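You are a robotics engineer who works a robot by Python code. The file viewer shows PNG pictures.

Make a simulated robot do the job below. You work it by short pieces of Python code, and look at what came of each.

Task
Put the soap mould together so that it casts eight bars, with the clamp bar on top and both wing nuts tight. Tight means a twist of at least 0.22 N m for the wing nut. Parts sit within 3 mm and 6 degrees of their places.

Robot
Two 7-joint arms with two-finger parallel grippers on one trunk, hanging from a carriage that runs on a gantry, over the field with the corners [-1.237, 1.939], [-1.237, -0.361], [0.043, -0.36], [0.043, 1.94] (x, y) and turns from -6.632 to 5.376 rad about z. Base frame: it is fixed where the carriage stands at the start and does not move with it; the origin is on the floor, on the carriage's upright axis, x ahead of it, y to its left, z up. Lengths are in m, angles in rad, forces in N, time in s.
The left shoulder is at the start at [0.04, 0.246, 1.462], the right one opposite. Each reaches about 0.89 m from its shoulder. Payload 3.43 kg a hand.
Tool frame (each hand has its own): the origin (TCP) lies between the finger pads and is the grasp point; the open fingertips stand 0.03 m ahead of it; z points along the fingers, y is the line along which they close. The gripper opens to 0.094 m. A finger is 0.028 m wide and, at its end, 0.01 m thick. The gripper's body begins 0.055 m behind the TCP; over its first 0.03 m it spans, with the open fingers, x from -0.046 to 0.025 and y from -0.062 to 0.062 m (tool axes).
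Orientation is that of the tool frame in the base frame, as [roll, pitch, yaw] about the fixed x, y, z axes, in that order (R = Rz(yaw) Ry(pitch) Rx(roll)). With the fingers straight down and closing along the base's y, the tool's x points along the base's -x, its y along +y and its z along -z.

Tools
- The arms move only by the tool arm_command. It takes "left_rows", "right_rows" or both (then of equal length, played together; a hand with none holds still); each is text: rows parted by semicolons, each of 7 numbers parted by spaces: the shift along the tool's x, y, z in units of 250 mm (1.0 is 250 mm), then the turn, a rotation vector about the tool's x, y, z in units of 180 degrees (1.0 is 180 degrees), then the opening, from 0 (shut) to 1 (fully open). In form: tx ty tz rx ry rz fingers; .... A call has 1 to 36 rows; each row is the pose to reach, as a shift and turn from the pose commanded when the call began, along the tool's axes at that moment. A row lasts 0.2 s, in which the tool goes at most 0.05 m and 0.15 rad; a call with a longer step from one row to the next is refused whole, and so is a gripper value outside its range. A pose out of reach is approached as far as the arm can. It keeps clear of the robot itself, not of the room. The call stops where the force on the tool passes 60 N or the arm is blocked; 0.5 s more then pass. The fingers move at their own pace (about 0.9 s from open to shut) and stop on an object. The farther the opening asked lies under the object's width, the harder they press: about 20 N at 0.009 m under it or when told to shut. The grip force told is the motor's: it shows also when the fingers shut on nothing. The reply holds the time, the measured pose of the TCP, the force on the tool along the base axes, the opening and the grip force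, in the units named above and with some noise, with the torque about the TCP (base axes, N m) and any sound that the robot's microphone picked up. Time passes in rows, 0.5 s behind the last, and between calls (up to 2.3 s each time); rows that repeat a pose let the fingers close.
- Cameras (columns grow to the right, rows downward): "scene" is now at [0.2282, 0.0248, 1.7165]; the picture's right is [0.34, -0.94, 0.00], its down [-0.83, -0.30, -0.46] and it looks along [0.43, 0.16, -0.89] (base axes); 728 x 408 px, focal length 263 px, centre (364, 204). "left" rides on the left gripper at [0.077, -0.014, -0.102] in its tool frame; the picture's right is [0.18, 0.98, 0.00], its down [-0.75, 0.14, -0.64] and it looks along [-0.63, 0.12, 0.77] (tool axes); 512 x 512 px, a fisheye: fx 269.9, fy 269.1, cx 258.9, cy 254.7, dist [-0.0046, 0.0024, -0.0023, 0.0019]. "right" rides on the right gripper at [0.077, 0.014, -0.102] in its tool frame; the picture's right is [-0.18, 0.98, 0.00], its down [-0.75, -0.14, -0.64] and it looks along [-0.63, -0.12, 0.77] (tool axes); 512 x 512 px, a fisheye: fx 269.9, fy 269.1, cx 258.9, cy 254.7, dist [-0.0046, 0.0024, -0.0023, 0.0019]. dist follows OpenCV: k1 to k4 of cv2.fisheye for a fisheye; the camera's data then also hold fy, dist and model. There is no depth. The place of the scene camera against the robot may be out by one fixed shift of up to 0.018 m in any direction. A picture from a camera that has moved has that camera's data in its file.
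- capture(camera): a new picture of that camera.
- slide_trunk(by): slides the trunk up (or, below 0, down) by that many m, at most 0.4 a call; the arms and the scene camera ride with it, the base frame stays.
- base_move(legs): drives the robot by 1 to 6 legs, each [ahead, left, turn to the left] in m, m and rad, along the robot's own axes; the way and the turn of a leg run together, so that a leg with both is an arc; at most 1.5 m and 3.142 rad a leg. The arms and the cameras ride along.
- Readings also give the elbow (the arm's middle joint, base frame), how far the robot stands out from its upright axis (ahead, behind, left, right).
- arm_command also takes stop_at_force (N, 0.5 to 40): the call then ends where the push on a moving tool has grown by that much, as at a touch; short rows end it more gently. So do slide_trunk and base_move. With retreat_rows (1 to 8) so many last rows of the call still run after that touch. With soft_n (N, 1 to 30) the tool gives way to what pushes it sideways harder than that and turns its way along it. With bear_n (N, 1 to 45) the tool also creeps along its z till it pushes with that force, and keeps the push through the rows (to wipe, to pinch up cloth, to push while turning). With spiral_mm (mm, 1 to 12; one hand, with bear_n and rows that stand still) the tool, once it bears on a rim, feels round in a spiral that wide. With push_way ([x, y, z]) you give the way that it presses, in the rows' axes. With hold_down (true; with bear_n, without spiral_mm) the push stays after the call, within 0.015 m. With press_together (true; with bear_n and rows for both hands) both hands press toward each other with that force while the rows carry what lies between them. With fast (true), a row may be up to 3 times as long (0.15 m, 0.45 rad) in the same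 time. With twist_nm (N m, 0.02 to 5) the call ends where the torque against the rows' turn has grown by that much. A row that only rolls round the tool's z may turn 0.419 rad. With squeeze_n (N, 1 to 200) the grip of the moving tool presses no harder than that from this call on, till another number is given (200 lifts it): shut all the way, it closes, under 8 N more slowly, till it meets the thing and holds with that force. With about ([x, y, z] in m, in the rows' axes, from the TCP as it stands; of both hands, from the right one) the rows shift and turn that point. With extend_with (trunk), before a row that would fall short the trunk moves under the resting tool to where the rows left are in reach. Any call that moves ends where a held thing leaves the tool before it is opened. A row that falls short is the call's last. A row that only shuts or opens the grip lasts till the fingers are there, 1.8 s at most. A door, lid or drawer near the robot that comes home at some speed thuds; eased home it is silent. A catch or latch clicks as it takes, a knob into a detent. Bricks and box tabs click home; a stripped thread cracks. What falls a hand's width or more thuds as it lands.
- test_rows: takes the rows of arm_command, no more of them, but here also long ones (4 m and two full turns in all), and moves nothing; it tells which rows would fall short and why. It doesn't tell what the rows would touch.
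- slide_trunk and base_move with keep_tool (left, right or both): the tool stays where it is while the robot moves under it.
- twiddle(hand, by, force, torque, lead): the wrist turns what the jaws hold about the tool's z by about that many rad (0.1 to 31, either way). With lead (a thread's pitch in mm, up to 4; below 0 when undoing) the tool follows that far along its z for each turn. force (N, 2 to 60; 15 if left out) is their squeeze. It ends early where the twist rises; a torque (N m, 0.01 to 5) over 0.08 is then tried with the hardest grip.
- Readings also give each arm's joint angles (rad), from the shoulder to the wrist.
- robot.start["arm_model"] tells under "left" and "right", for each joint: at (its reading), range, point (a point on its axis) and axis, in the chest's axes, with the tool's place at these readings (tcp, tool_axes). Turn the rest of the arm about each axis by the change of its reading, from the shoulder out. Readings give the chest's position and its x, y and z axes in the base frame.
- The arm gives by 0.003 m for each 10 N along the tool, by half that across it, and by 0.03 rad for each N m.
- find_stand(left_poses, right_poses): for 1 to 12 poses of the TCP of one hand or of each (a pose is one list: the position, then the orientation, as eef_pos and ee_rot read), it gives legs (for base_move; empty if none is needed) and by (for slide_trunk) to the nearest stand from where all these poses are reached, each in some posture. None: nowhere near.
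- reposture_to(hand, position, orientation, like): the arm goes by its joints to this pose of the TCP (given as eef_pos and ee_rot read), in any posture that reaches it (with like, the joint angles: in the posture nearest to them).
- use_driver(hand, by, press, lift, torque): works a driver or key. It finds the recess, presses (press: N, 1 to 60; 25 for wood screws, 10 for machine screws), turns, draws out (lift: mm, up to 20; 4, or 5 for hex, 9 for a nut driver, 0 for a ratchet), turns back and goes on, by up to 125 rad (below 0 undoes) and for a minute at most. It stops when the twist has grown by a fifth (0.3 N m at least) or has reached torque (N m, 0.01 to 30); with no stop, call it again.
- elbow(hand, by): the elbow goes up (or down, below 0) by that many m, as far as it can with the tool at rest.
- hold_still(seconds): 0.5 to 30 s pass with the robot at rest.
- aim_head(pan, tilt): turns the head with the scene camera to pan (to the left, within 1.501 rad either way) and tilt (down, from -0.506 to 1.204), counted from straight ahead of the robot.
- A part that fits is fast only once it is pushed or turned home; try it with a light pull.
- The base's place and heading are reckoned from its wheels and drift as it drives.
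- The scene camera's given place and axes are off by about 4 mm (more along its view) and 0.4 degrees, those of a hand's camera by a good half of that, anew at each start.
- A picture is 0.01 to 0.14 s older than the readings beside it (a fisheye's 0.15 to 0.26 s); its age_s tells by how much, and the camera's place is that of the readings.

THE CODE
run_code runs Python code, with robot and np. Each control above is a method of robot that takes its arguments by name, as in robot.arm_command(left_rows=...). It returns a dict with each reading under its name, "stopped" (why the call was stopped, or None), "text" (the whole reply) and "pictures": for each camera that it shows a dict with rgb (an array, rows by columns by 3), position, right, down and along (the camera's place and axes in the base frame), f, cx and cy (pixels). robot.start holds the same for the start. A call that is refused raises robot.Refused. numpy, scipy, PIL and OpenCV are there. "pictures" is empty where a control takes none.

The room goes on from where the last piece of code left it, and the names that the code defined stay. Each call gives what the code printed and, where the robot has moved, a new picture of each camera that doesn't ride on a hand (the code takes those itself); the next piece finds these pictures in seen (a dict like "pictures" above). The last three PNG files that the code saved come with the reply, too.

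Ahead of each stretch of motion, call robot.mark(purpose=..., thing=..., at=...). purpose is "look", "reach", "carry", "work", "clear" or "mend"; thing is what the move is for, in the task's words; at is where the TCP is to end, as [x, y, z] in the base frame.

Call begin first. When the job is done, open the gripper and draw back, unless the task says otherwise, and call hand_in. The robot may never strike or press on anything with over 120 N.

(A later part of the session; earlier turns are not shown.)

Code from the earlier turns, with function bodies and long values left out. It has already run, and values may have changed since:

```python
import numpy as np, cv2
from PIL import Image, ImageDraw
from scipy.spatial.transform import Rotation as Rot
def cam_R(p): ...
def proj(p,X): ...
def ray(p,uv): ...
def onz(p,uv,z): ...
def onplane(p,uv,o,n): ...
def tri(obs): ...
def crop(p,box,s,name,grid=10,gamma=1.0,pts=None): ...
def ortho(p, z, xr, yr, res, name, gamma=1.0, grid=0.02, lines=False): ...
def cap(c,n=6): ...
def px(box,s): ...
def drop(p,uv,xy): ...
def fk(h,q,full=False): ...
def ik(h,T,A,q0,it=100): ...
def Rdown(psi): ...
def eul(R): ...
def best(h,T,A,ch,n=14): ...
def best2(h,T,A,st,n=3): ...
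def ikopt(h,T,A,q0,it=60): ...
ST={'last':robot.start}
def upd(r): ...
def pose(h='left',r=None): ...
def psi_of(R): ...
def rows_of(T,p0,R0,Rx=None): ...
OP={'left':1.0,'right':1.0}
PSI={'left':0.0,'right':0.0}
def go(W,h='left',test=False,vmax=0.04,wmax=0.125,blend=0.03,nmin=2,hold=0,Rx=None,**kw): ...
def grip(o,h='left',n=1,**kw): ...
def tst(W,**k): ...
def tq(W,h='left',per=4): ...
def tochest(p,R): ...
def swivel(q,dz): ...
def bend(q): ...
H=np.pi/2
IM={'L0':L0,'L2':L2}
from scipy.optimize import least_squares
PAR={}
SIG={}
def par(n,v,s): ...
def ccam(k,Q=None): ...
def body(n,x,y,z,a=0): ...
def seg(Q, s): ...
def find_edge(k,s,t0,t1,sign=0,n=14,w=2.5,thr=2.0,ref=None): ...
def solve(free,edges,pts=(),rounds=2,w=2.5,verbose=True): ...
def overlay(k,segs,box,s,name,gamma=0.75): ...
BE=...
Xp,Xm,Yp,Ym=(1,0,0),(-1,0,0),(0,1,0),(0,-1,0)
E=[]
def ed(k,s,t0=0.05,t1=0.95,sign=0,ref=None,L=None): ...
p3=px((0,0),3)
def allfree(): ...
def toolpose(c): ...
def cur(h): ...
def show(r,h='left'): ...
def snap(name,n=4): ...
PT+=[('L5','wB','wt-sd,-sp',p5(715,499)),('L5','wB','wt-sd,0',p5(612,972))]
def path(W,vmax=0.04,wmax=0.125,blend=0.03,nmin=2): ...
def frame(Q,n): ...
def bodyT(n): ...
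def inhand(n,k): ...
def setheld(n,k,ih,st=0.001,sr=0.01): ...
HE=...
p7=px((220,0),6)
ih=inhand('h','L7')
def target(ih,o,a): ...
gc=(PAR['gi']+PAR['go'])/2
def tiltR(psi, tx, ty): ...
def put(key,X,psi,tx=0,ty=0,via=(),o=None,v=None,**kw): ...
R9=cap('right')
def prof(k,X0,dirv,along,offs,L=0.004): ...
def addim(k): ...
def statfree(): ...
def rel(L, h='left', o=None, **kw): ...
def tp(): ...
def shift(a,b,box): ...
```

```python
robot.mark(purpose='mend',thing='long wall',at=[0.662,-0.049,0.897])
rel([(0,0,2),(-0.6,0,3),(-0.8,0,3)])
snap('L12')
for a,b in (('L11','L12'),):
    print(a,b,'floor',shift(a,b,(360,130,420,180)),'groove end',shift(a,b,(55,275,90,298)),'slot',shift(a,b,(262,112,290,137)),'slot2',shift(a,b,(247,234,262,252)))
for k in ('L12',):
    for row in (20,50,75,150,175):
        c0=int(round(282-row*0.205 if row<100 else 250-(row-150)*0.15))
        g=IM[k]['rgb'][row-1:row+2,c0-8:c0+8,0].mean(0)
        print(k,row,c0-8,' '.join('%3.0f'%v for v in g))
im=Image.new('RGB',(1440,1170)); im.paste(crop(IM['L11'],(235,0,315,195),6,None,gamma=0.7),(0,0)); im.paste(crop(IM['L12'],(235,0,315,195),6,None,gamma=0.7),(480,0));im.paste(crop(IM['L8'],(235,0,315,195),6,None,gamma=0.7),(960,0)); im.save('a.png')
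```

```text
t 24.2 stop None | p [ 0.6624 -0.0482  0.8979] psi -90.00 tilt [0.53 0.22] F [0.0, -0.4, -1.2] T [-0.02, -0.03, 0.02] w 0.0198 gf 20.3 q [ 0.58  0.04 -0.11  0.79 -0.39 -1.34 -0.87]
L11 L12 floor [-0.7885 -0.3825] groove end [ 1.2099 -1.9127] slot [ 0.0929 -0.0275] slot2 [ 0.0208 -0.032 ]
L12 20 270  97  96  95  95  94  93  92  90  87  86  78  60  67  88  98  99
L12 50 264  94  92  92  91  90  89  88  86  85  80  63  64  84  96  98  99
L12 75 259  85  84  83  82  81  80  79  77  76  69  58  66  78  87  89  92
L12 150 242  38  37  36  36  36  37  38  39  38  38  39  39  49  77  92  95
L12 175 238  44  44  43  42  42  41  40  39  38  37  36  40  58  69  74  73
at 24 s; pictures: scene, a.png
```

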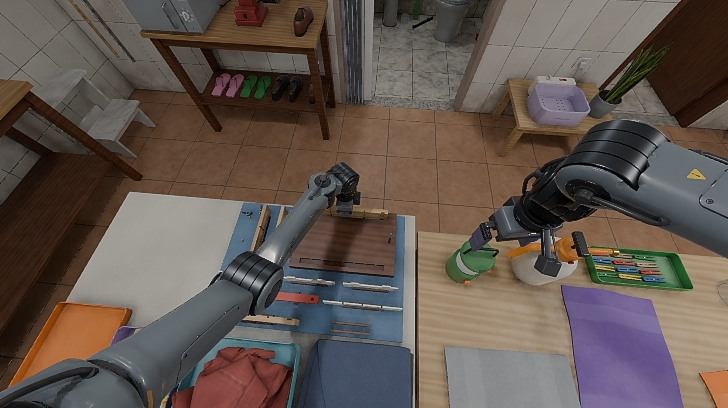

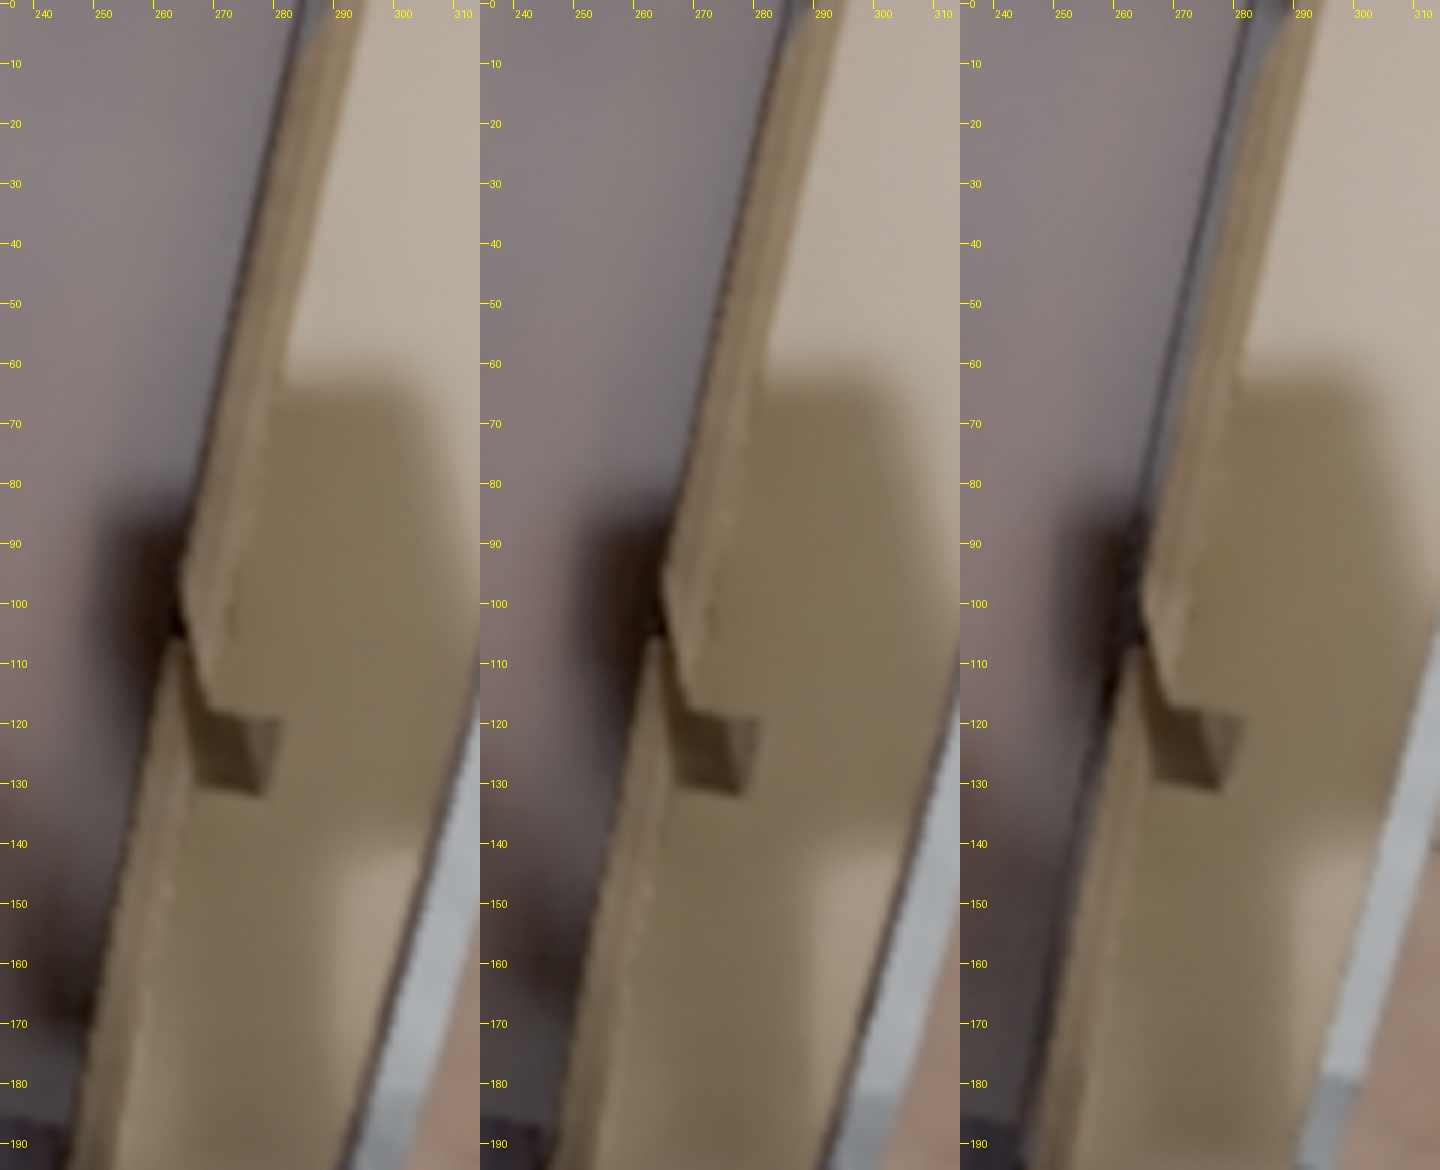

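```python
def loc(k,edges,pts=(),w=3,verbose=False):
    solve([k+'_t%d'%i for i in range(3)]+[k+'_r%d'%i for i in range(3)],edges,pts,rounds=2,w=w,verbose=verbose)
def toolloc(k):
    # tool pose from the localised picture
    p,R=toolpose(IM[k]); dR=Rot.from_rotvec([PAR[k+'_r%d'%i] for i in range(3)]).as_matrix(); c=IM[k]['position']
    return c+dR@(p-c)+np.array([PAR[k+'_t%d'%i] for i in range(3)]),dR@R
def inhand(n,k):
    p,R=toolloc(k); o,B=bodyT(n); return R.T@(o-p),R.T@B
def setheld(n,k,ih,st=0.001,sr=0.01):
    p,R=toolloc(k); o=p+R@ih[0]; e=Rot.from_matrix(R@ih[1]).as_euler('xyz')
    for a,v in zip(('x','y','z'),o): par(n+'.'+a,v,st)
    for a,v in zip(('rx','ry','a'),e): par(n+'.'+a,v,sr)
    return [n+'.'+a for a in ('x','y','z','rx','ry','a')]
def inbase(X): 
    o,B=bodyT('base'); return B.T@(np.array(X)-o)
for k in ('L9','L10','L11','L12'):
    Eb=[]; ed(k,'no',.03,.7,1,Xm,Eb); ed(k,'nr',.25,.75,1,Ym,Eb); ed(k,'far',.58,.82,1,Xp,Eb); ed(k,'near',.15,.4,0,None,Eb)
    loc(k,Eb,verbose=k=='L12')
    fr=setheld('h',k,ih); Eh=[]
    ed(k,HE[0],.16,.27,1,Xm,Eh); ed(k,HE[1],.16,.42,-1,Xp,Eh); ed(k,HE[1],.68,.92,0,None,Eh); ed(k,HE[2],.1,.25,-1,Xm,Eh); ed(k,HE[2],.32,.46,-1,Xm,Eh)
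    d1=shift('L7',k,(262,112,290,137)); d2=shift('L7',k,(247,234,262,252))
    solve(fr,Eh,[(k,'h','wt-sd,-sp',np.array(p7(365,753))+d1),(k,'h','wt-sd,0',np.array(p7(206,1462))+d2)],rounds=2,w=2.5,verbose=k=='L12')
    f=frame(PAR,'h'); print(k,'ends (x-gc,y,z) mm',[np.round((inbase(f(0,s_*PAR['wl'],-PAR['wh']))-[gc,0,0])*1e3,2) for s_ in (-1,1)],toolloc(k)[0])
overlay('L12',list(BE.values())+HE,(200,0,360,300),4,'a.png',gamma=0.7)
```

```text
h.x 663.88±0.13; h.y -50.81±0.20; h.z 890.85±0.40; h.rx -6.82±7.00; h.ry -17.14±2.04; h.a 3138.55±1.81
L9 ends (x-gc,y,z) mm [array([ -0.  , 138.52,   0.11]), array([  -0.79, -140.07,   -1.79])] [ 0.6635 -0.0491  0.8944]

h.x 663.79±0.13; h.y -49.73±0.20; h.z 891.62±0.40; h.rx -3.02±7.14; h.ry -12.42±2.08; h.a -3142.49±1.81
L10 ends (x-gc,y,z) mm [array([ -0.15, 139.4 ,   0.34]), array([  -0.32, -139.2 ,   -0.5 ])] [ 0.6634 -0.0481  0.8951]

h.x 663.74±0.13; h.y -49.91±0.20; h.z 891.02±0.39; h.rx -6.70±6.98; h.ry -11.54±2.04; h.a 3138.57±1.76
L11 ends (x-gc,y,z) mm [array([  0.15, 139.42,   0.26]), array([  -0.62, -139.17,   -1.61])] [ 0.6634 -0.0483  0.8942]
L12 ('base', '-go,-gy', '-go,gy') 14 med 0.20 sd 0.13
L12 ('base', '-go,-gy', '-gi,-gy') 14 med 0.01 sd 0.10
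L12 ('base', 'ax,-ay', 'ax,ay') 14 med -0.01 sd 0.08
L12 ('base', '-ax,-ay', '-ax,ay') 14 med 0.30 sd 0.08

L12 ('h', 'wt,-wl', 'wt,wl') 9 med -0.09 sd 0.77
L12 ('h', '-wt,-wl', '-wt,wl') 14 med -0.10 sd 0.07
L12 ('h', 'wt,-wl,-wh', 'wt,wl,-wh') 14 med 0.09 sd 0.20
L12 ('h', 'wt,-wl,-wh', 'wt,wl,-wh') 14 med -0.15 sd 0.21
('L12', 'h', 'wt-sd,-sp') [0.43 0.03]
('L12', 'h', 'wt-sd,0') [-0.2   0.07]
h.x 662.90±0.13; h.y -50.41±0.20; h.z 894.07±0.40; h.rx -3.34±6.96; h.ry -4.34±2.09; h.a 3138.12±1.75
L12 ends (x-gc,y,z) mm [array([ -0.25, 138.74,   2.83]), array([  -1.13, -139.86,    1.9 ])] [ 0.6626 -0.0487  0.8974]
at 24 s; pictures: a.png
```

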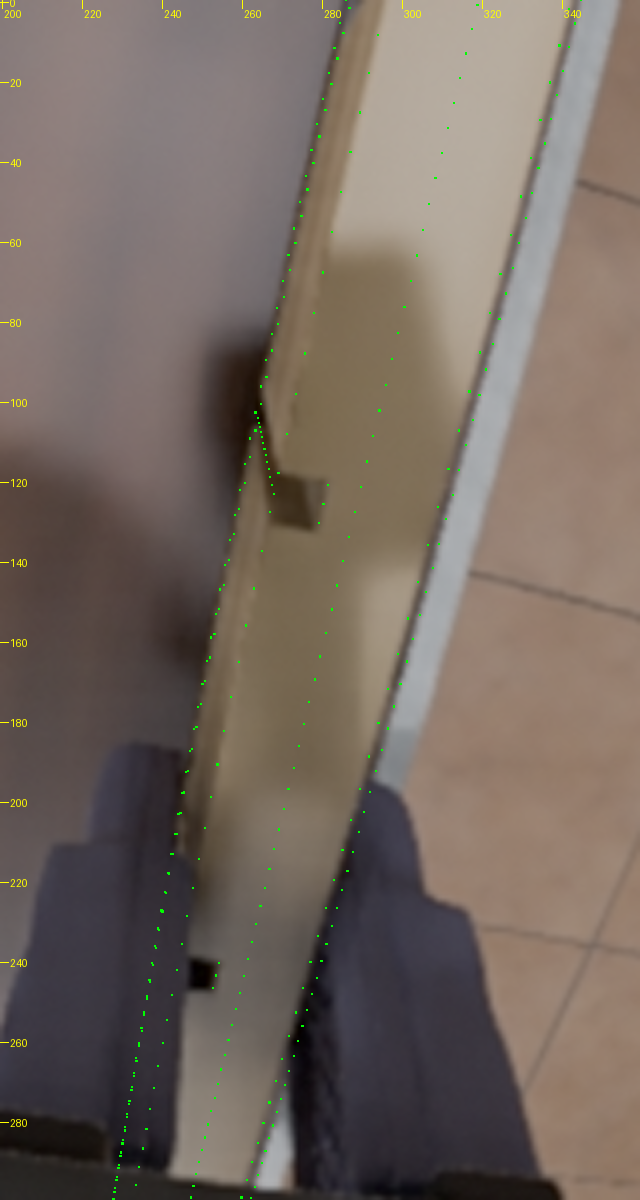

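```python
robot.mark(purpose='carry',thing='long wall',at=[0.663,-0.049,0.890])
rel([(0.1,-0.7,-0.5,0.18)]+[(0.1,-0.7,-z,0.18) for z in (2,3.5,5,6.5,8,9.5,11)],stop_at_force=7)
snap('L13')
```

```text
t 26.3 stop stopped in row 8 (left hand): the force on the tool changed by as much as was asked; the commanded pose now lies on the row's line, as far along as the tool got | p [ 0.663  -0.0495  0.8919] psi -90.12 tilt [0.4  0.13] F [-0.1, -0.2, 0.5] T [0.15, 0.02, 0.04] w 0.0198 gf 20.0 q [ 0.59  0.04 -0.12  0.75 -0.38 -1.31 -0.88]
    ["stopped in row 8 (left hand): the force on the tool changed by as much as was asked; the commanded pose now lies on the row's line, as far along as the tool got"]
at 26 s; pictures: scene
```

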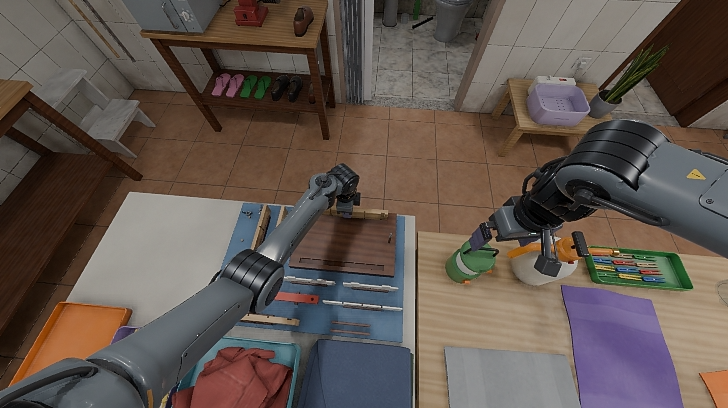

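```python
for a,b in (('L12','L13'),):
    print(a,b,'floor',shift(a,b,(360,130,420,180)),'groove end',shift(a,b,(55,275,90,298)),'slot',shift(a,b,(262,112,290,137)),'slot2',shift(a,b,(247,234,262,252)))
for k in ('L13',):
    Eb=[]; ed(k,'no',.03,.7,1,Xm,Eb); ed(k,'nr',.25,.75,1,Ym,Eb); ed(k,'far',.58,.82,1,Xp,Eb); ed(k,'near',.15,.4,0,None,Eb)
    loc(k,Eb)
    fr=setheld('h',k,ih,sr=0.02); Eh=[]
    ed(k,HE[0],.16,.27,1,Xm,Eh); ed(k,HE[1],.16,.42,-1,Xp,Eh)
    d1=shift('L7',k,(262,112,290,137)); d2=shift('L7',k,(247,234,262,252))
    solve(fr,Eh,[(k,'h','wt-sd,-sp',np.array(p7(365,753))+d1),(k,'h','wt-sd,0',np.array(p7(206,1462))+d2)],rounds=2,w=2.5,verbose=True)
    f=frame(PAR,'h'); print(k,'ends (x-gc,y,z) mm',[np.round((inbase(f(0,s_*PAR['wl'],-PAR['wh']))-[gc,0,0])*1e3,2) for s_ in (-1,1)],toolloc(k)[0])
im=Image.new('RGB',(1280,1200)); im.paste(crop(IM['L12'],(200,0,360,300),4,None,gamma=0.7),(0,0)); im.paste(crop(IM['L13'],(200,0,360,300),4,None,gamma=0.7),(640,0)); im.save('a.png')
R13=cap('right'); im=Image.new('RGB',(1200,1200)); im.paste(crop(R9,(390,195,490,245),12,None,gamma=0.7),(0,0)); im.paste(crop(R13,(390,195,490,245),12,None,gamma=0.7),(0,600)); im.save('b.png')
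```

```text
L12 L13 floor [1.6523 0.0389] groove end [-2.2795  3.6211] slot [-0.6397 -0.6427] slot2 [ 0.0009 -0.0335]

L13 ('h', 'wt,-wl', 'wt,wl') 6 med 0.17 sd 0.55
L13 ('h', '-wt,-wl', '-wt,wl') 14 med -0.01 sd 0.12
('L13', 'h', 'wt-sd,-sp') [0.22 0.09]
('L13', 'h', 'wt-sd,0') [ 0.06 -0.02]
h.x 663.29±0.15; h.y -51.06±0.22; h.z 887.54±0.40; h.rx -3.59±9.71; h.ry -10.53±19.34; h.a 3142.32±2.63
L13 ends (x-gc,y,z) mm [array([ -0.77, 138.1 ,  -3.66]), array([  -0.49, -140.49,   -4.66])] [ 0.6629 -0.0495  0.8909]
at 26 s; pictures: a.png, b.png
```

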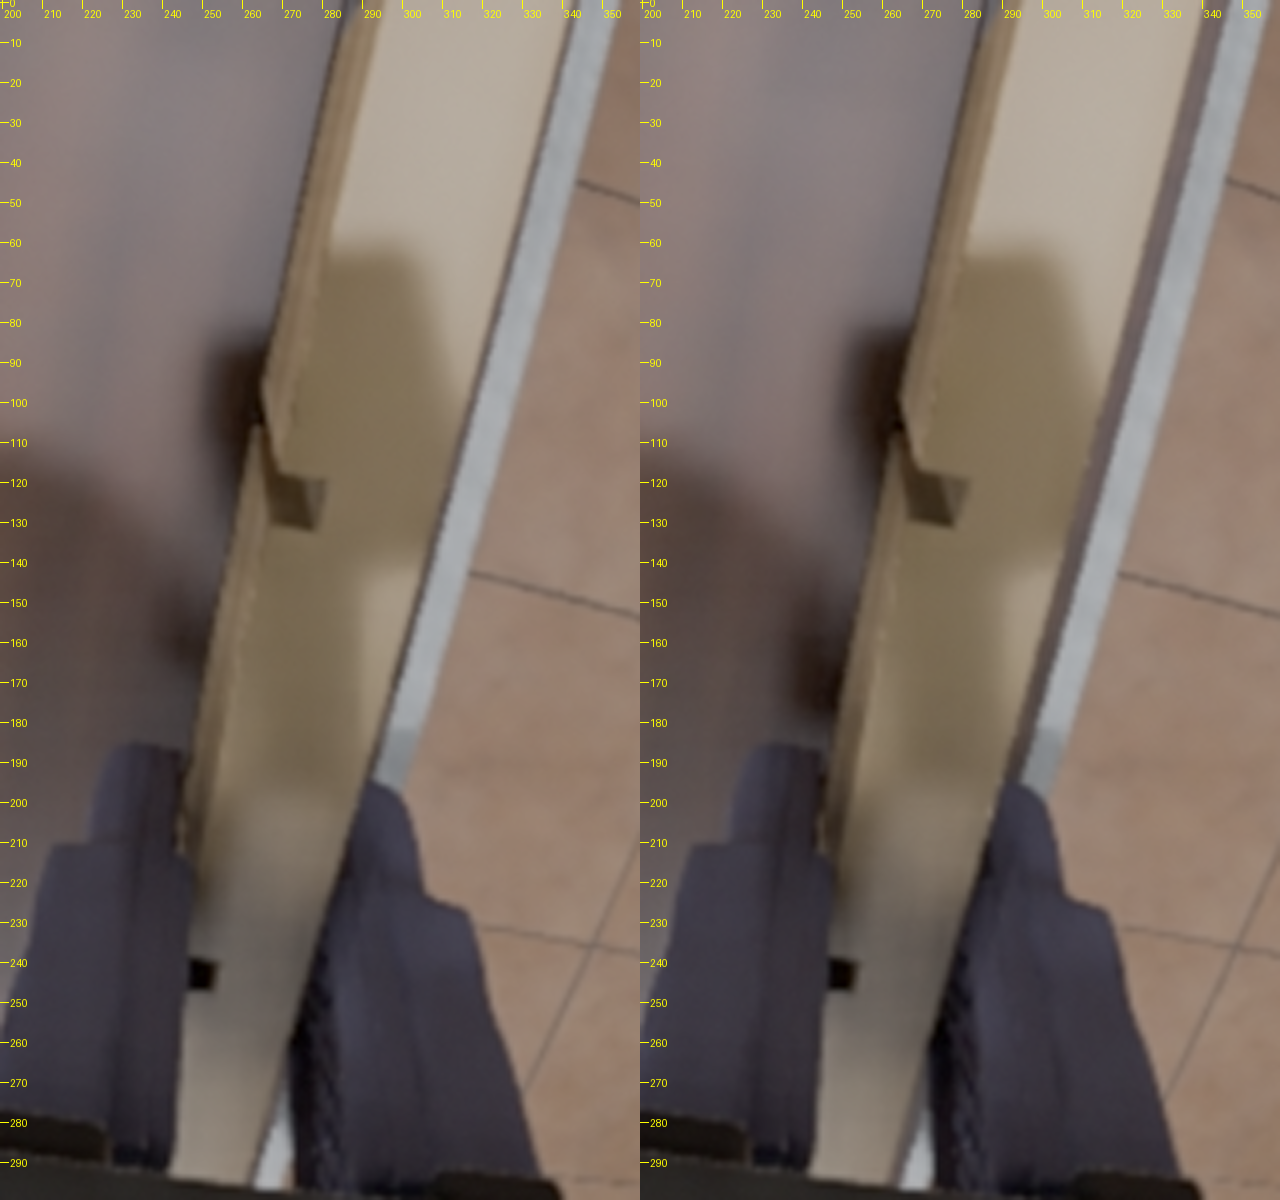

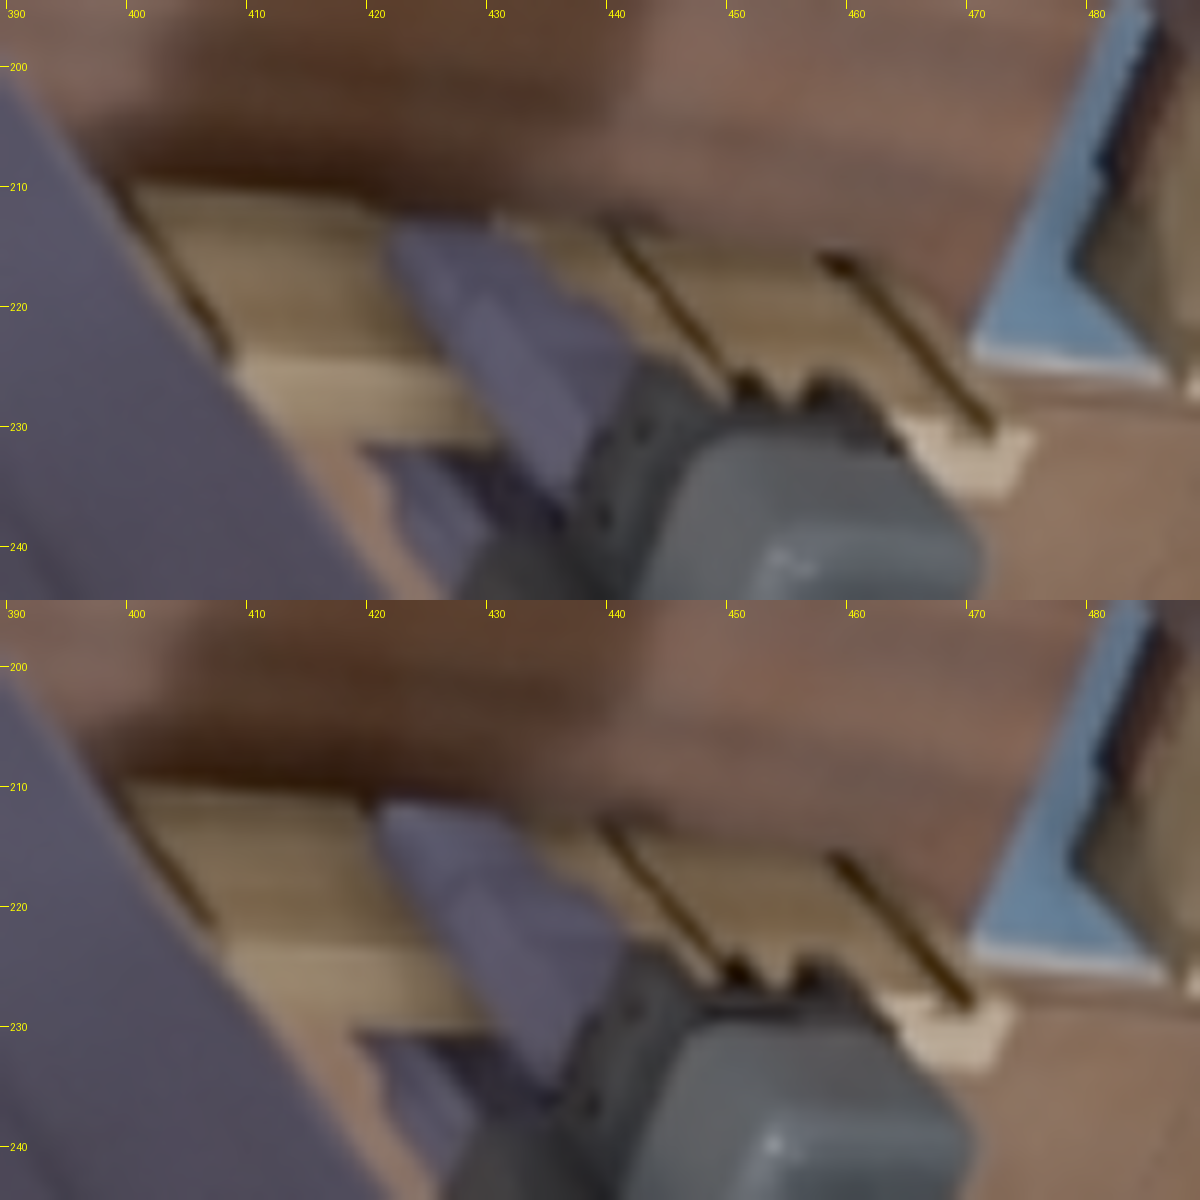

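```python
def go(W,h='left',test=False,vmax=0.04,wmax=0.125,blend=0.03,nmin=2,hold=0,Rx=None,rel_open=None,**kw):
    p,R,a=cur(h); o=OP[h] if rel_open is None else rel_open
    T=path([list(p)+[a,o]]+[list(w) for w in W],vmax,wmax,blend,nmin)
    if hold: T=np.vstack([T]+[T[-1:]]*hold)
    rows=rows_of(T,p,R,Rx)
    if rel_open is not None: rows='0 0 0 0 0 0 %.4f; '%rel_open+rows
    if test:
        r=robot.test_rows(**{h+'_rows':rows}); print(len(T),'rows:',r['text']); return T
    r=upd(robot.arm_command(**{h+'_rows':rows},**kw)); OP[h]=T[-1,4]; PSI[h]=T[-1,3]
    show(r,h); return r
PSI['left']=-H
p,_=tp()
W1=[(p[0],p[1],0.94,-H,0.36),(0.645,-0.04,0.975,-H,0.36),(0.53,0.04,0.985,-H,0.38)]
W2=[(0.33,0.19,0.975,-H,0.4),(0.2956,0.203,0.95,-H,0.4)]
go(W1+W2+[(0.2956,0.203,0.87,-H,0.34),(0.2956,0.203,0.95,-H,0),(0.47,-0.05,0.95,-H,0)],test=True,rel_open=0.36);
```

```text
27 rows: left hand would fall short: row 16, 17, 18 (row 16: the arm would meet the robot's body; short by 0.01 m and 0.0 rad; another posture of the arm reaches the last pose; with extend_with the robot looks for a place from which the rows are in reach)
at 26 s; pictures: scene
```

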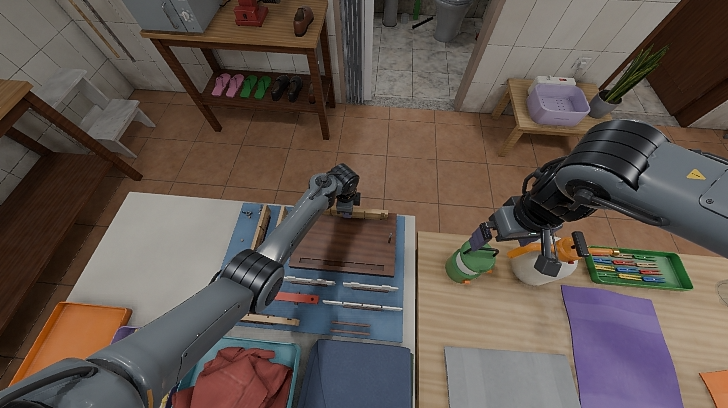

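```python
robot.mark(purpose='clear',thing='long wall',at=[0.53,0.04,0.985])
go(W1,rel_open=0.36)
snap('L14')
body('wF',*frame(PAR,'base')(gc,0,0.0498),np.pi)
def wall_edges(n): return [(n,'wt,-wl','wt,wl'),(n,'-wt,-wl','-wt,wl'),(n,'-wt,wl','wt,wl'),(n,'-wt,-wl','wt,-wl')]
overlay('L14',list(BE.values())+wall_edges('wF'),(0,0,512,300),3,'a.png')
for y in (0.203,0.19,0.175):
    go([(0.33,0.19,0.975,-H,0.4),(0.2956,y,0.95,-H,0.4),(0.2956,y,0.87,-H,0.34)],test=True)
go([(0.40,0.22,0.975,-H,0.4),(0.2956,0.203,0.91,-H,0.4),(0.2956,0.203,0.87,-H,0.34)],test=True);
```

```text
t 29.2 stop None | p [0.5283 0.0404 0.985 ] psi -89.97 tilt [ 0.02 -0.02] F [-0.1, -0.3, 0.6] T [0.05, 0.02, -0.03] w 0.0361 gf 0.0 q [ 0.08 -0.14  0.3   1.74 -0.65 -1.83 -0.97]
11 rows: left hand would fall short: row 9, 10, 11 (row 9: the arm would meet the robot's body; short by 0.012 m and 0.0 rad; another posture of the arm reaches the last pose; with extend_with the robot looks for a place from which the rows are in reach)
11 rows: left hand would fall short: row 9, 10, 11 (row 9: the arm would meet the robot's body; short by 0.024 m and 0.0 rad; another posture of the arm reaches the last pose; with extend_with the robot looks for a place from which the rows are in reach)
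11 rows: left hand would fall short: row 10, 11 (row 10: the arm would meet the robot's body; short by 0.036 m and 0.0 rad; another posture of the arm reaches the last pose; with extend_with the robot looks for a place from which the rows are in reach)
12 rows: left hand would fall short: row 10, 11, 12 (row 10: the arm would meet the robot's body; short by 0.012 m and 0.0 rad; another posture of the arm reaches the last pose; with extend_with the robot looks for a place from which the rows are in reach)
at 29 s; pictures: scene, a.png
```

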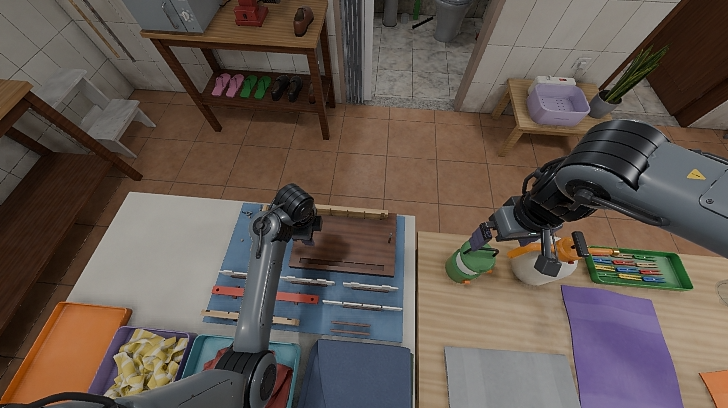

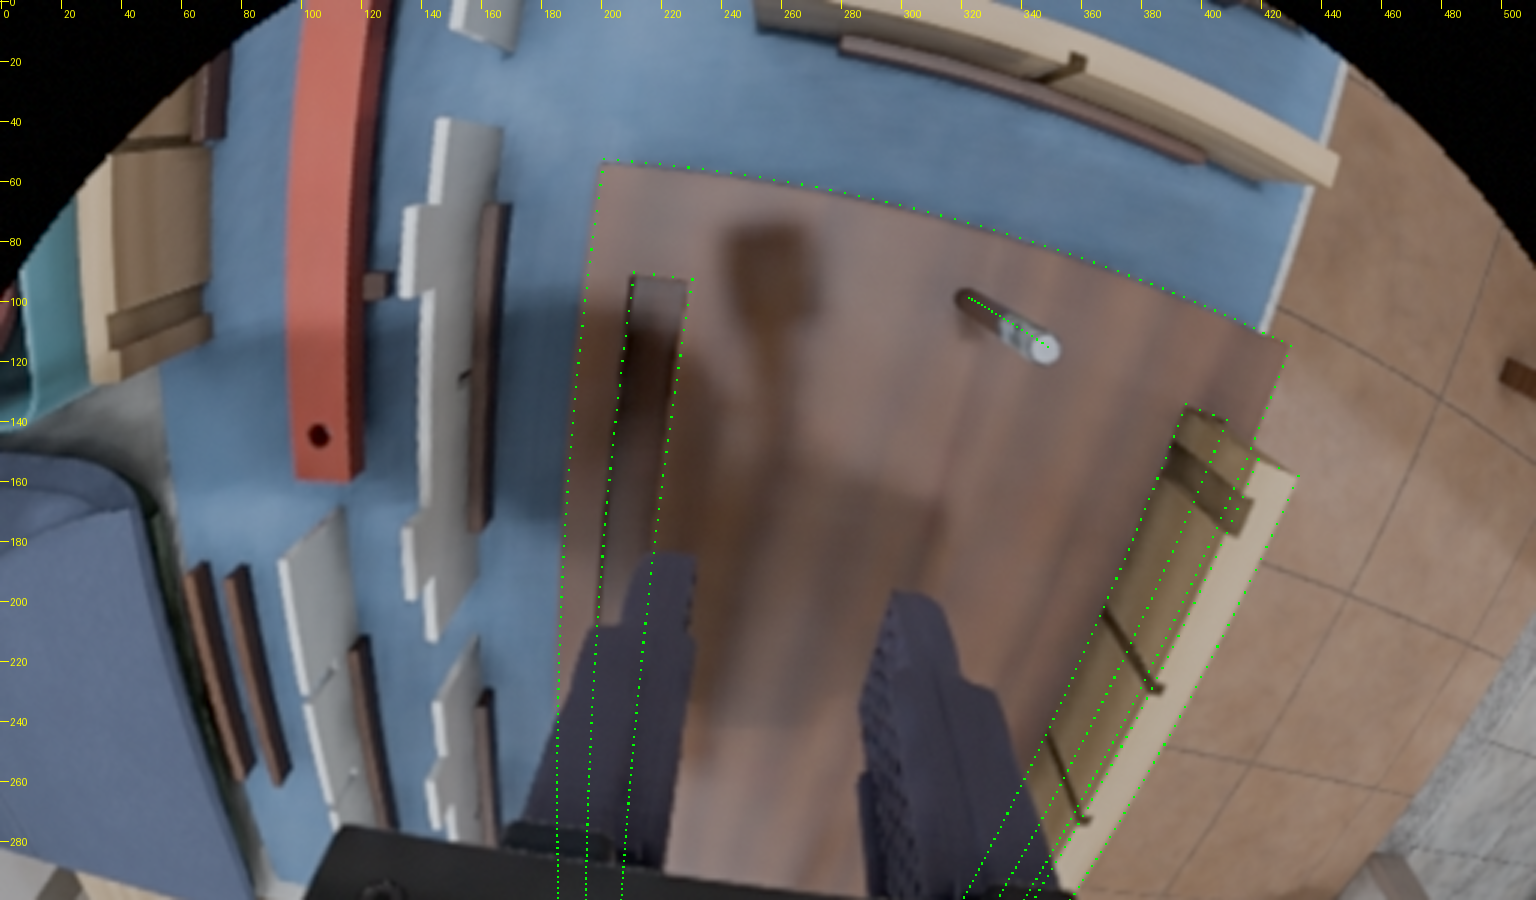

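```python
q0=np.array(ST['last']['left_joint angles'])
def sim(q,W,pr=True):
    p,R,a=cur('left'); prev=np.r_[p,a]
    for w in W:
        w=np.array(w[:4])
        for f in np.linspace(0,1,11)[1:]:
            x=prev+(w-prev)*f; q,e=ik('left',*tochest(x[:3],Rdown(x[3])),q,20)
        prev=w
        if pr: print('  ',w,round(e,3),np.round(q,2),np.round(fk('left',q,True)[2][3],3))
    return q
q1=sim(q0,[(0.33,0.19,0.975,-H),(0.2956,0.203,0.95,-H),(0.2956,0.203,0.92,-H),(0.2956,0.203,0.89,-H),(0.2956,0.203,0.87,-H)])
def fix5(T,A,q,v):
    q=np.array(q,float); q[6]+=q[4]-v; q[4]=v
    def f(x):
        qq=np.r_[x[:4],v,x[4:]]; t,a=fk('left',qq); return np.r_[t-T,0.2*Rot.from_matrix(A@a.T).as_rotvec()]
    so=least_squares(f,np.r_[q[:4],q[5:]]); return np.r_[so.x[:4],v,so.x[4:]],so.cost
for z in (0.95,0.87):
  for v in (-1.3,-1.1,-0.9,-0.7,-0.4,0,0.5,1.0):
    q,c=fix5(*tochest((0.2956,0.203,z),Rdown(-H)),q1,v); print(z,np.round(q,2),round(c,6),np.round(fk('left',q,True)[2][3],3))
for y in (0.215,0.23): go([(0.33,0.2,0.975,-H,0.4),(0.2956,y,0.95,-H,0.4),(0.2956,y,0.872,-H,0.34)],test=True)
go([(0.33,0.2,0.975,-H,0.4),(0.2956,.203,0.95,-H,0.4),(0.2956,.203,0.882,-H,0.34)],test=True)
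go([(0.33,0.2,0.975,-H,0.4),(0.2956,.203,0.95,-H,0.4),(0.2956,.203,0.91,-H,0.34)],test=True);
```

```text
[ 0.33    0.19    0.975  -1.5708] 0.018 [-0.41 -0.37  0.68  2.24 -0.33 -1.68 -1.76] [-0.066  0.142 -0.306]
   [ 0.2956  0.203   0.95   -1.5708] 0.006 [-0.54 -0.37  0.55  2.22  0.17 -1.56 -2.15] [-0.103  0.139 -0.289]
   [ 0.2956  0.203   0.92   -1.5708] 0.005 [-0.52 -0.37  0.53  2.12  0.34 -1.49 -2.3 ] [-0.096  0.138 -0.293]
   [ 0.2956  0.203   0.89   -1.5708] 0.023 [-0.46 -0.37  0.58  2.03  0.39 -1.41 -2.4 ] [-0.079  0.139 -0.3  ]
   [ 0.2956  0.203   0.87   -1.5708] 0.012 [-0.48 -0.37  0.64  1.97  0.01 -1.36 -2.06] [-0.085  0.141 -0.298]
0.95 [-0.09 -0.56  1.27  2.16 -1.3  -1.65 -1.34] 0.0 [ 0.022  0.09  -0.302]
0.95 [-0.19 -0.56  1.15  2.17 -1.1  -1.62 -1.43] 0.0 [-0.004  0.092 -0.3  ]
0.95 [-0.27 -0.54  1.04  2.19 -0.9  -1.6  -1.54] 0.0 [-0.027  0.094 -0.297]
0.95 [-0.35 -0.53  0.94  2.2  -0.7  -1.58 -1.65] 0.0 [-0.046  0.097 -0.294]
0.95 [-0.44 -0.49  0.79  2.21 -0.4  -1.57 -1.82] 0.0 [-0.071  0.106 -0.29 ]
0.95 [-0.52 -0.42  0.62  2.22  0.   -1.56 -2.05] 0.0 [-0.095  0.124 -0.287]
0.95 [-0.57 -0.3   0.43  2.21  0.5  -1.57 -2.34] 0.0 [-0.113  0.158 -0.291]
0.95 [-0.58 -0.14  0.27  2.18  1.   -1.6  -2.62] 0.0 [-0.118  0.206 -0.298]
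0.87 [-0.54  0.09  0.53  1.87 -1.3  -1.21 -0.48] 5e-05 [-0.109  0.291 -0.303]
0.87 [-0.63  0.2   0.4   1.9  -1.1  -1.13 -0.48] 1e-06 [-0.13   0.327 -0.284]
0.87 [-0.56 -0.12  0.61  1.92 -0.9  -1.29 -1.02] 0.0 [-0.117  0.223 -0.301]
0.87 [-0.53 -0.23  0.65  1.94 -0.7  -1.33 -1.3 ] 0.0 [-0.109  0.189 -0.3  ]
0.87 [-0.51 -0.32  0.66  1.96 -0.4  -1.35 -1.64] 0.0 [-0.099  0.158 -0.298]
0.87 [-0.48 -0.39  0.64  1.97  0.   -1.36 -2.05] 0.0 [-0.084  0.134 -0.296]
0.87 [-0.38 -0.46  0.64  1.95  0.5  -1.35 -2.57] 0.0 [-0.053  0.112 -0.299]
0.87 [-0.1  -0.57  0.88  1.91  1.   -1.25 -3.28] 0.0 [ 0.031  0.083 -0.298]
11 rows: left hand would fall short: row 9, 10, 11 (row 9: the arm would meet the robot's body; short by 0.012 m and 0.0 rad; another posture of the arm reaches the last pose; with extend_with the robot looks for a place from which the rows are in reach)
12 rows: left hand would fall short: row 10, 11, 12 (row 10: the arm would meet the robot's body; short by 0.009 m and 0.0 rad; another posture of the arm reaches the last pose; with extend_with the robot looks for a place from which the rows are in reach)
11 rows: left hand would fall short: row 10, 11 (row 10: the arm would meet the robot's body; short by 0.035 m and 0.0 rad; another posture of the arm reaches the last pose; with extend_with the robot looks for a place from which the rows are in reach)
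10 rows: left hand would fall short: row 10 (row 10: the arm would meet the robot's body; short by 0.012 m and 0.0 rad; another posture of the arm reaches the last pose; with extend_with the robot looks for a place from which the rows are in reach)
at 29 s; pictures: scene
```

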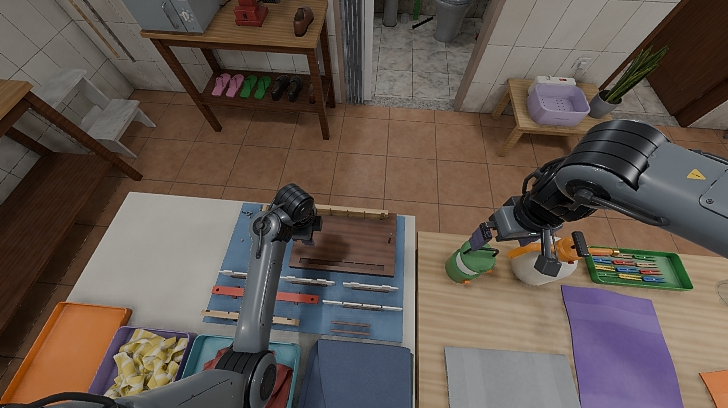

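```python
for dz in (0.04,0.06,0.08,0.10):
    t,T=tq([(0.528,0.04,0.985-dz,-H),(0.45,0.10,0.97-dz,-H),(0.36,0.17,0.955-dz,-H),(0.31,0.198,0.945-dz,-H),(0.2956,0.203,0.93-dz,-H),(0.2956,0.203,0.90-dz,-H),(0.2956,0.203,0.87-dz,-H),(0.2956,0.203,0.91-dz,-H),(0.30,0.2,0.945-dz,-H),(0.38,0.09,0.95-dz,-H),(0.483,-0.05,0.95-dz,-H),(0.483,-0.05,0.89-dz,-H)])
    print(dz,t[:200])
    t,T=tq([(0.528,0.04,0.985-dz,-H),(0.58,0.187,0.95-dz,0),(0.58,0.187,0.865-dz,0),(0.58,0.187,0.99-dz,0),(0.573,0.07,0.99-dz,0),(0.573,0.07,0.89-dz,0),(0.573,0.07,0.97-dz,0),(0.58,0.25,0.96-dz,0),(0.58,0.25,0.865-dz,0),(0.58,0.25,0.99-dz,0),(0.573,-0.17,0.98-dz,-np.pi),(0.573,-0.17,0.89-dz,-np.pi)])
    print('   ends',t[:200])
```

```text
0.04 left hand would fall short: row 4, 5, 6, 7, 8, 9, 12 (row 4: the arm would meet the robot's body; short by 0.019 m and 0.0 rad; another posture of the arm reaches the last pose; with extend_with the r
   ends every row is in reach
0.06 every row is in reach
   ends every row is in reach
0.08 every row is in reach
   ends every row is in reach
0.1 every row is in reach
   ends left hand would fall short: row 22 (row 22: the arm is stretched; short by 0.013 m and 0.0 rad; the last pose is in reach with the trunk moved by -0.1 m; with extend_with the robot looks for a place f
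at 29 s; pictures: scene
```

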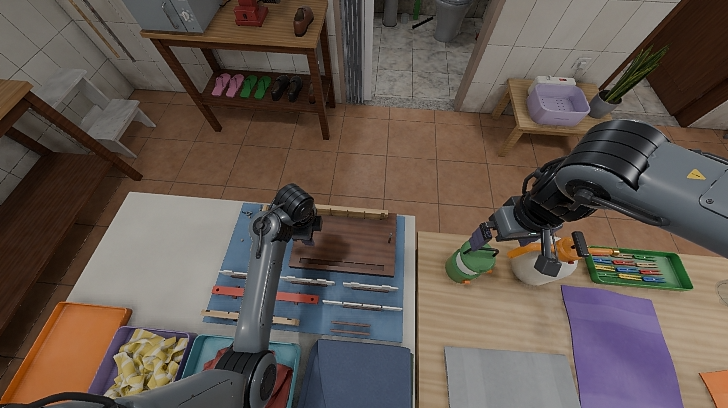

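```python
robot.mark(purpose='reach',thing='second long wall',at=[0.2956,0.203,0.87])
r=upd(robot.slide_trunk(by=0.07,keep_tool='left')); show(r); print(r['chest position'])
W2=[(0.45,0.10,0.97,-H,0.38),(0.36,0.17,0.955,-H,0.4),(0.2956,0.203,0.935,-H,0.4)]
T=go(W2+[(0.2956,0.203,0.87,-H,0.34)],test=True)
```

```text
t 31.0 stop None | p [0.5281 0.0403 0.9845] psi -89.95 tilt [ 0.02 -0.02] F [0.1, 0.2, 0.5] T [0.0, 0.01, 0.01] w 0.0361 gf 0.0 q [ 0.06 -0.01  0.19  1.55 -0.64 -1.61 -0.87]
[0.0371, -0.1088, 1.5306]
11 rows: every row is in reach
at 31 s; pictures: scene
```

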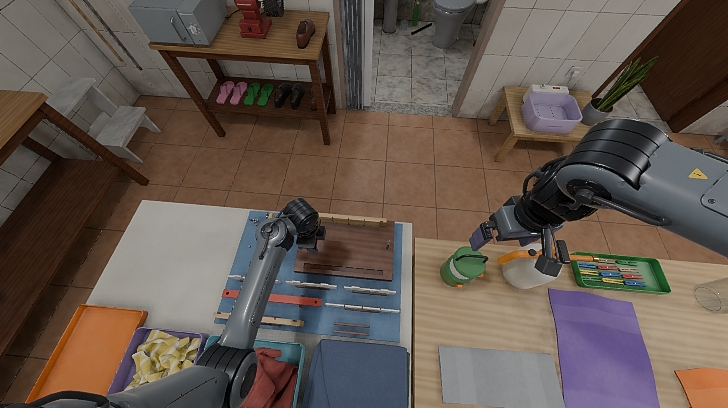

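```python
go(W2)
snap('L15')
body('wA',0.2956,0.203,0.8663,0)
def wall_slots(n): return [(n,'wt-sd,%s-0.002'%e,'wt-sd,%s+0.002'%e) for e in ('-sp','0','sp')]
overlay('L15',list(BE.values())+wall_edges('wA')+wall_slots('wA'),(0,0,512,300),3,'a.png')
```

```text
t 33.5 stop None | p [0.296  0.2038 0.9362] psi -89.93 tilt [0.26 0.37] F [0.5, -0.6, -0.4] T [-0.06, 0.04, 0.01] w 0.0375 gf 0.2 q [-0.57 -0.12  0.59  1.92 -0.83 -1.28 -1.06]
at 33 s; pictures: scene, a.png
```

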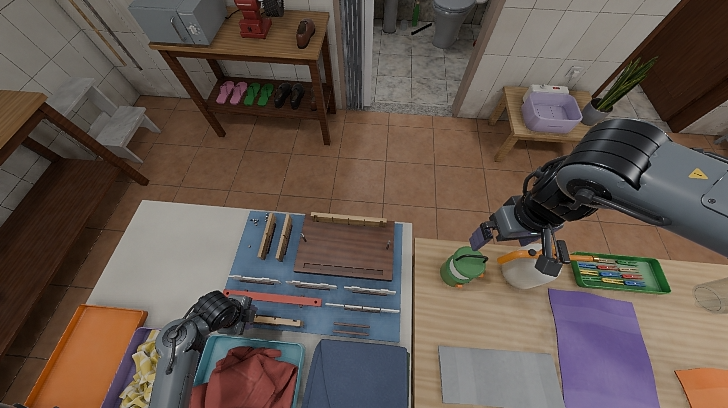

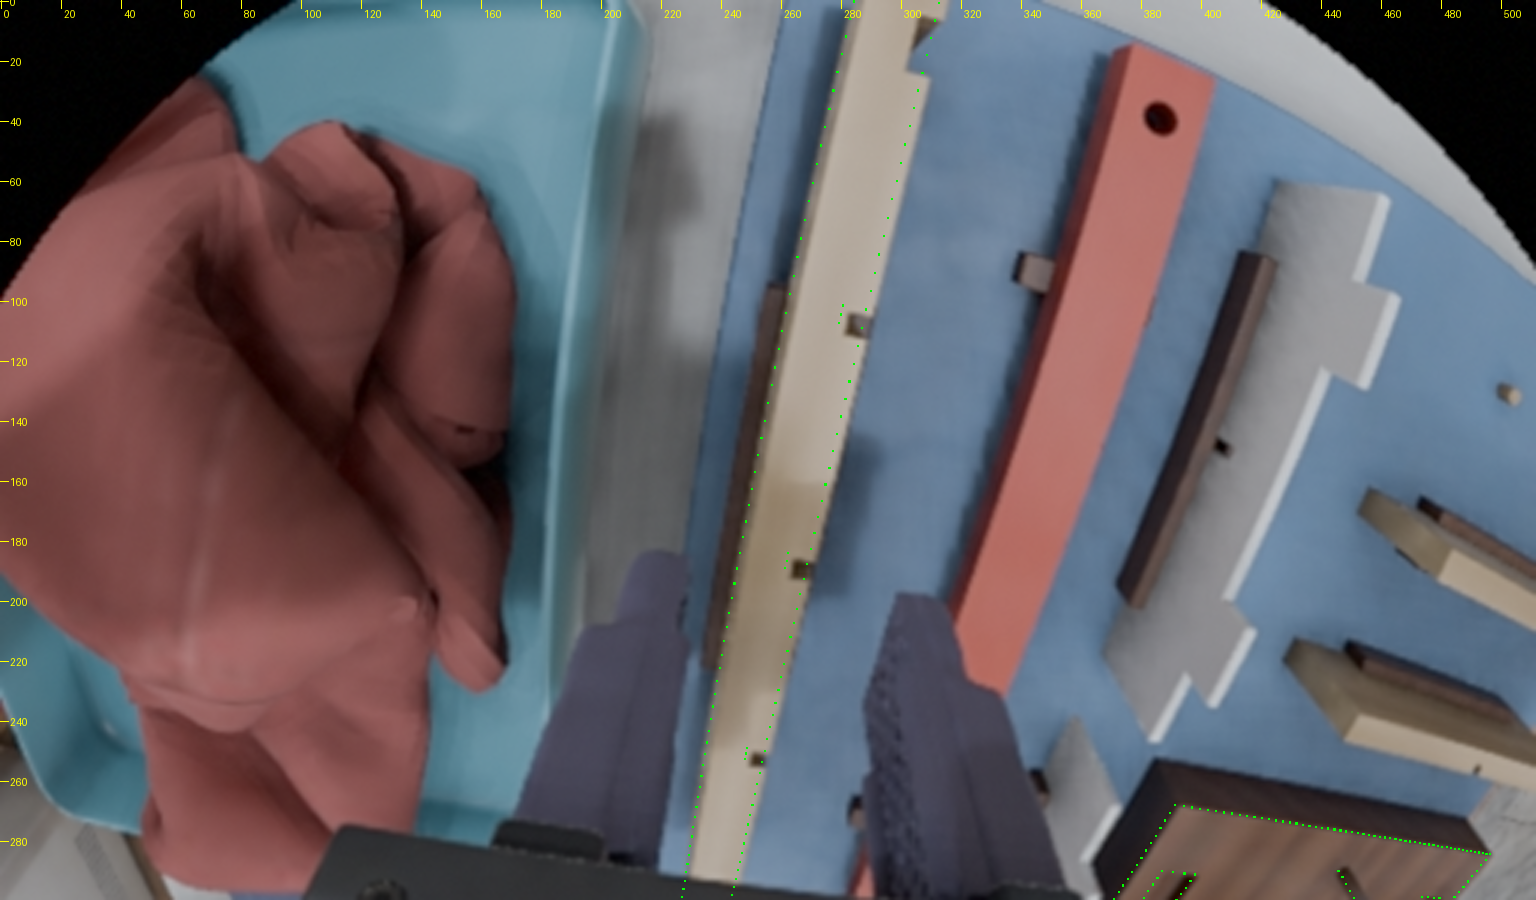

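```python
ed('L14','left',.05,.9); ed('L14','near',.6,.97,0); ed('L14','far',.92,.99,0)
PT+=[('L14','base','0,sy,sh',p3(1045,349))]
ed('L15','left',.05,.9,1,Ym); 
wa=wall_edges('wA'); ed('L15',wa[0],.1,.85,-1,Xp); ed('L15',wa[1],.1,.85,-1,Xm)
PT+=[('L15','wA','wt-sd/2,sp',p3(858,326)),('L15','wA','wt-sd/2,0',p3(802,569)),('L15','wA','wt-sd/2,-sp',p3(757,760)),('L14','wA','wt,-wl',p3(121,380)),('L3','wA','wt,-wl',(420+628/10-.5,30+735/10-.5))]
def statfree():
    ks=set([e[0] for e in E]+[p[0] for p in PT]); bs=set([e[1][0] for e in E]+[p[1] for p in PT])
    return [n for n in PAR if (n.split('.')[0] in bs if '.' in n else (n.split('_')[0] in ks if '_' in n else True))]
solve(statfree(),E,PT,rounds=2,w=3.5,verbose=False)
print(toolloc('L15')[0])
overlay('L15',list(BE.values())+wall_edges('wA')+wall_slots('wA'),(200,0,400,300),4,'a.png')
```

```text
ct0 0.36±0.47; cr0 -4.22±1.51; ct1 -1.67±1.75; cr1 -5.83±1.60; ct2 -1.47±2.07; cr2 -0.58±1.55; sh0 0.18±1.02; sh1 0.91±1.03; sh2 1.69±2.58; base.x 572.99±0.40; base.y -49.77±0.42; base.z 838.20±2.71; base.a -0.92±1.92; ax 112.49±0.26; ay 174.96±0.38; gi 81.22±0.30; go 98.70±0.24; gy 140.56±0.31; sy 152.07±0.37; sh 80.18±0.40; bh 27.00±5.00; wB.x 295.64±0.48; wB.y -99.69±0.50; wB.z 866.43±2.74; wB.a -1.37±2.29; wt 7.95±0.06; wl 139.50±0.50; sp 59.22±0.25; sd 4.90±0.13; wh 54.00±4.00; wA.x 296.58±0.61; wA.y 201.09±0.63; wA.z 866.85±2.73; wA.a -3.91±2.42
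[0.2962 0.2041 0.9368]
at 33 s; pictures: a.png
```

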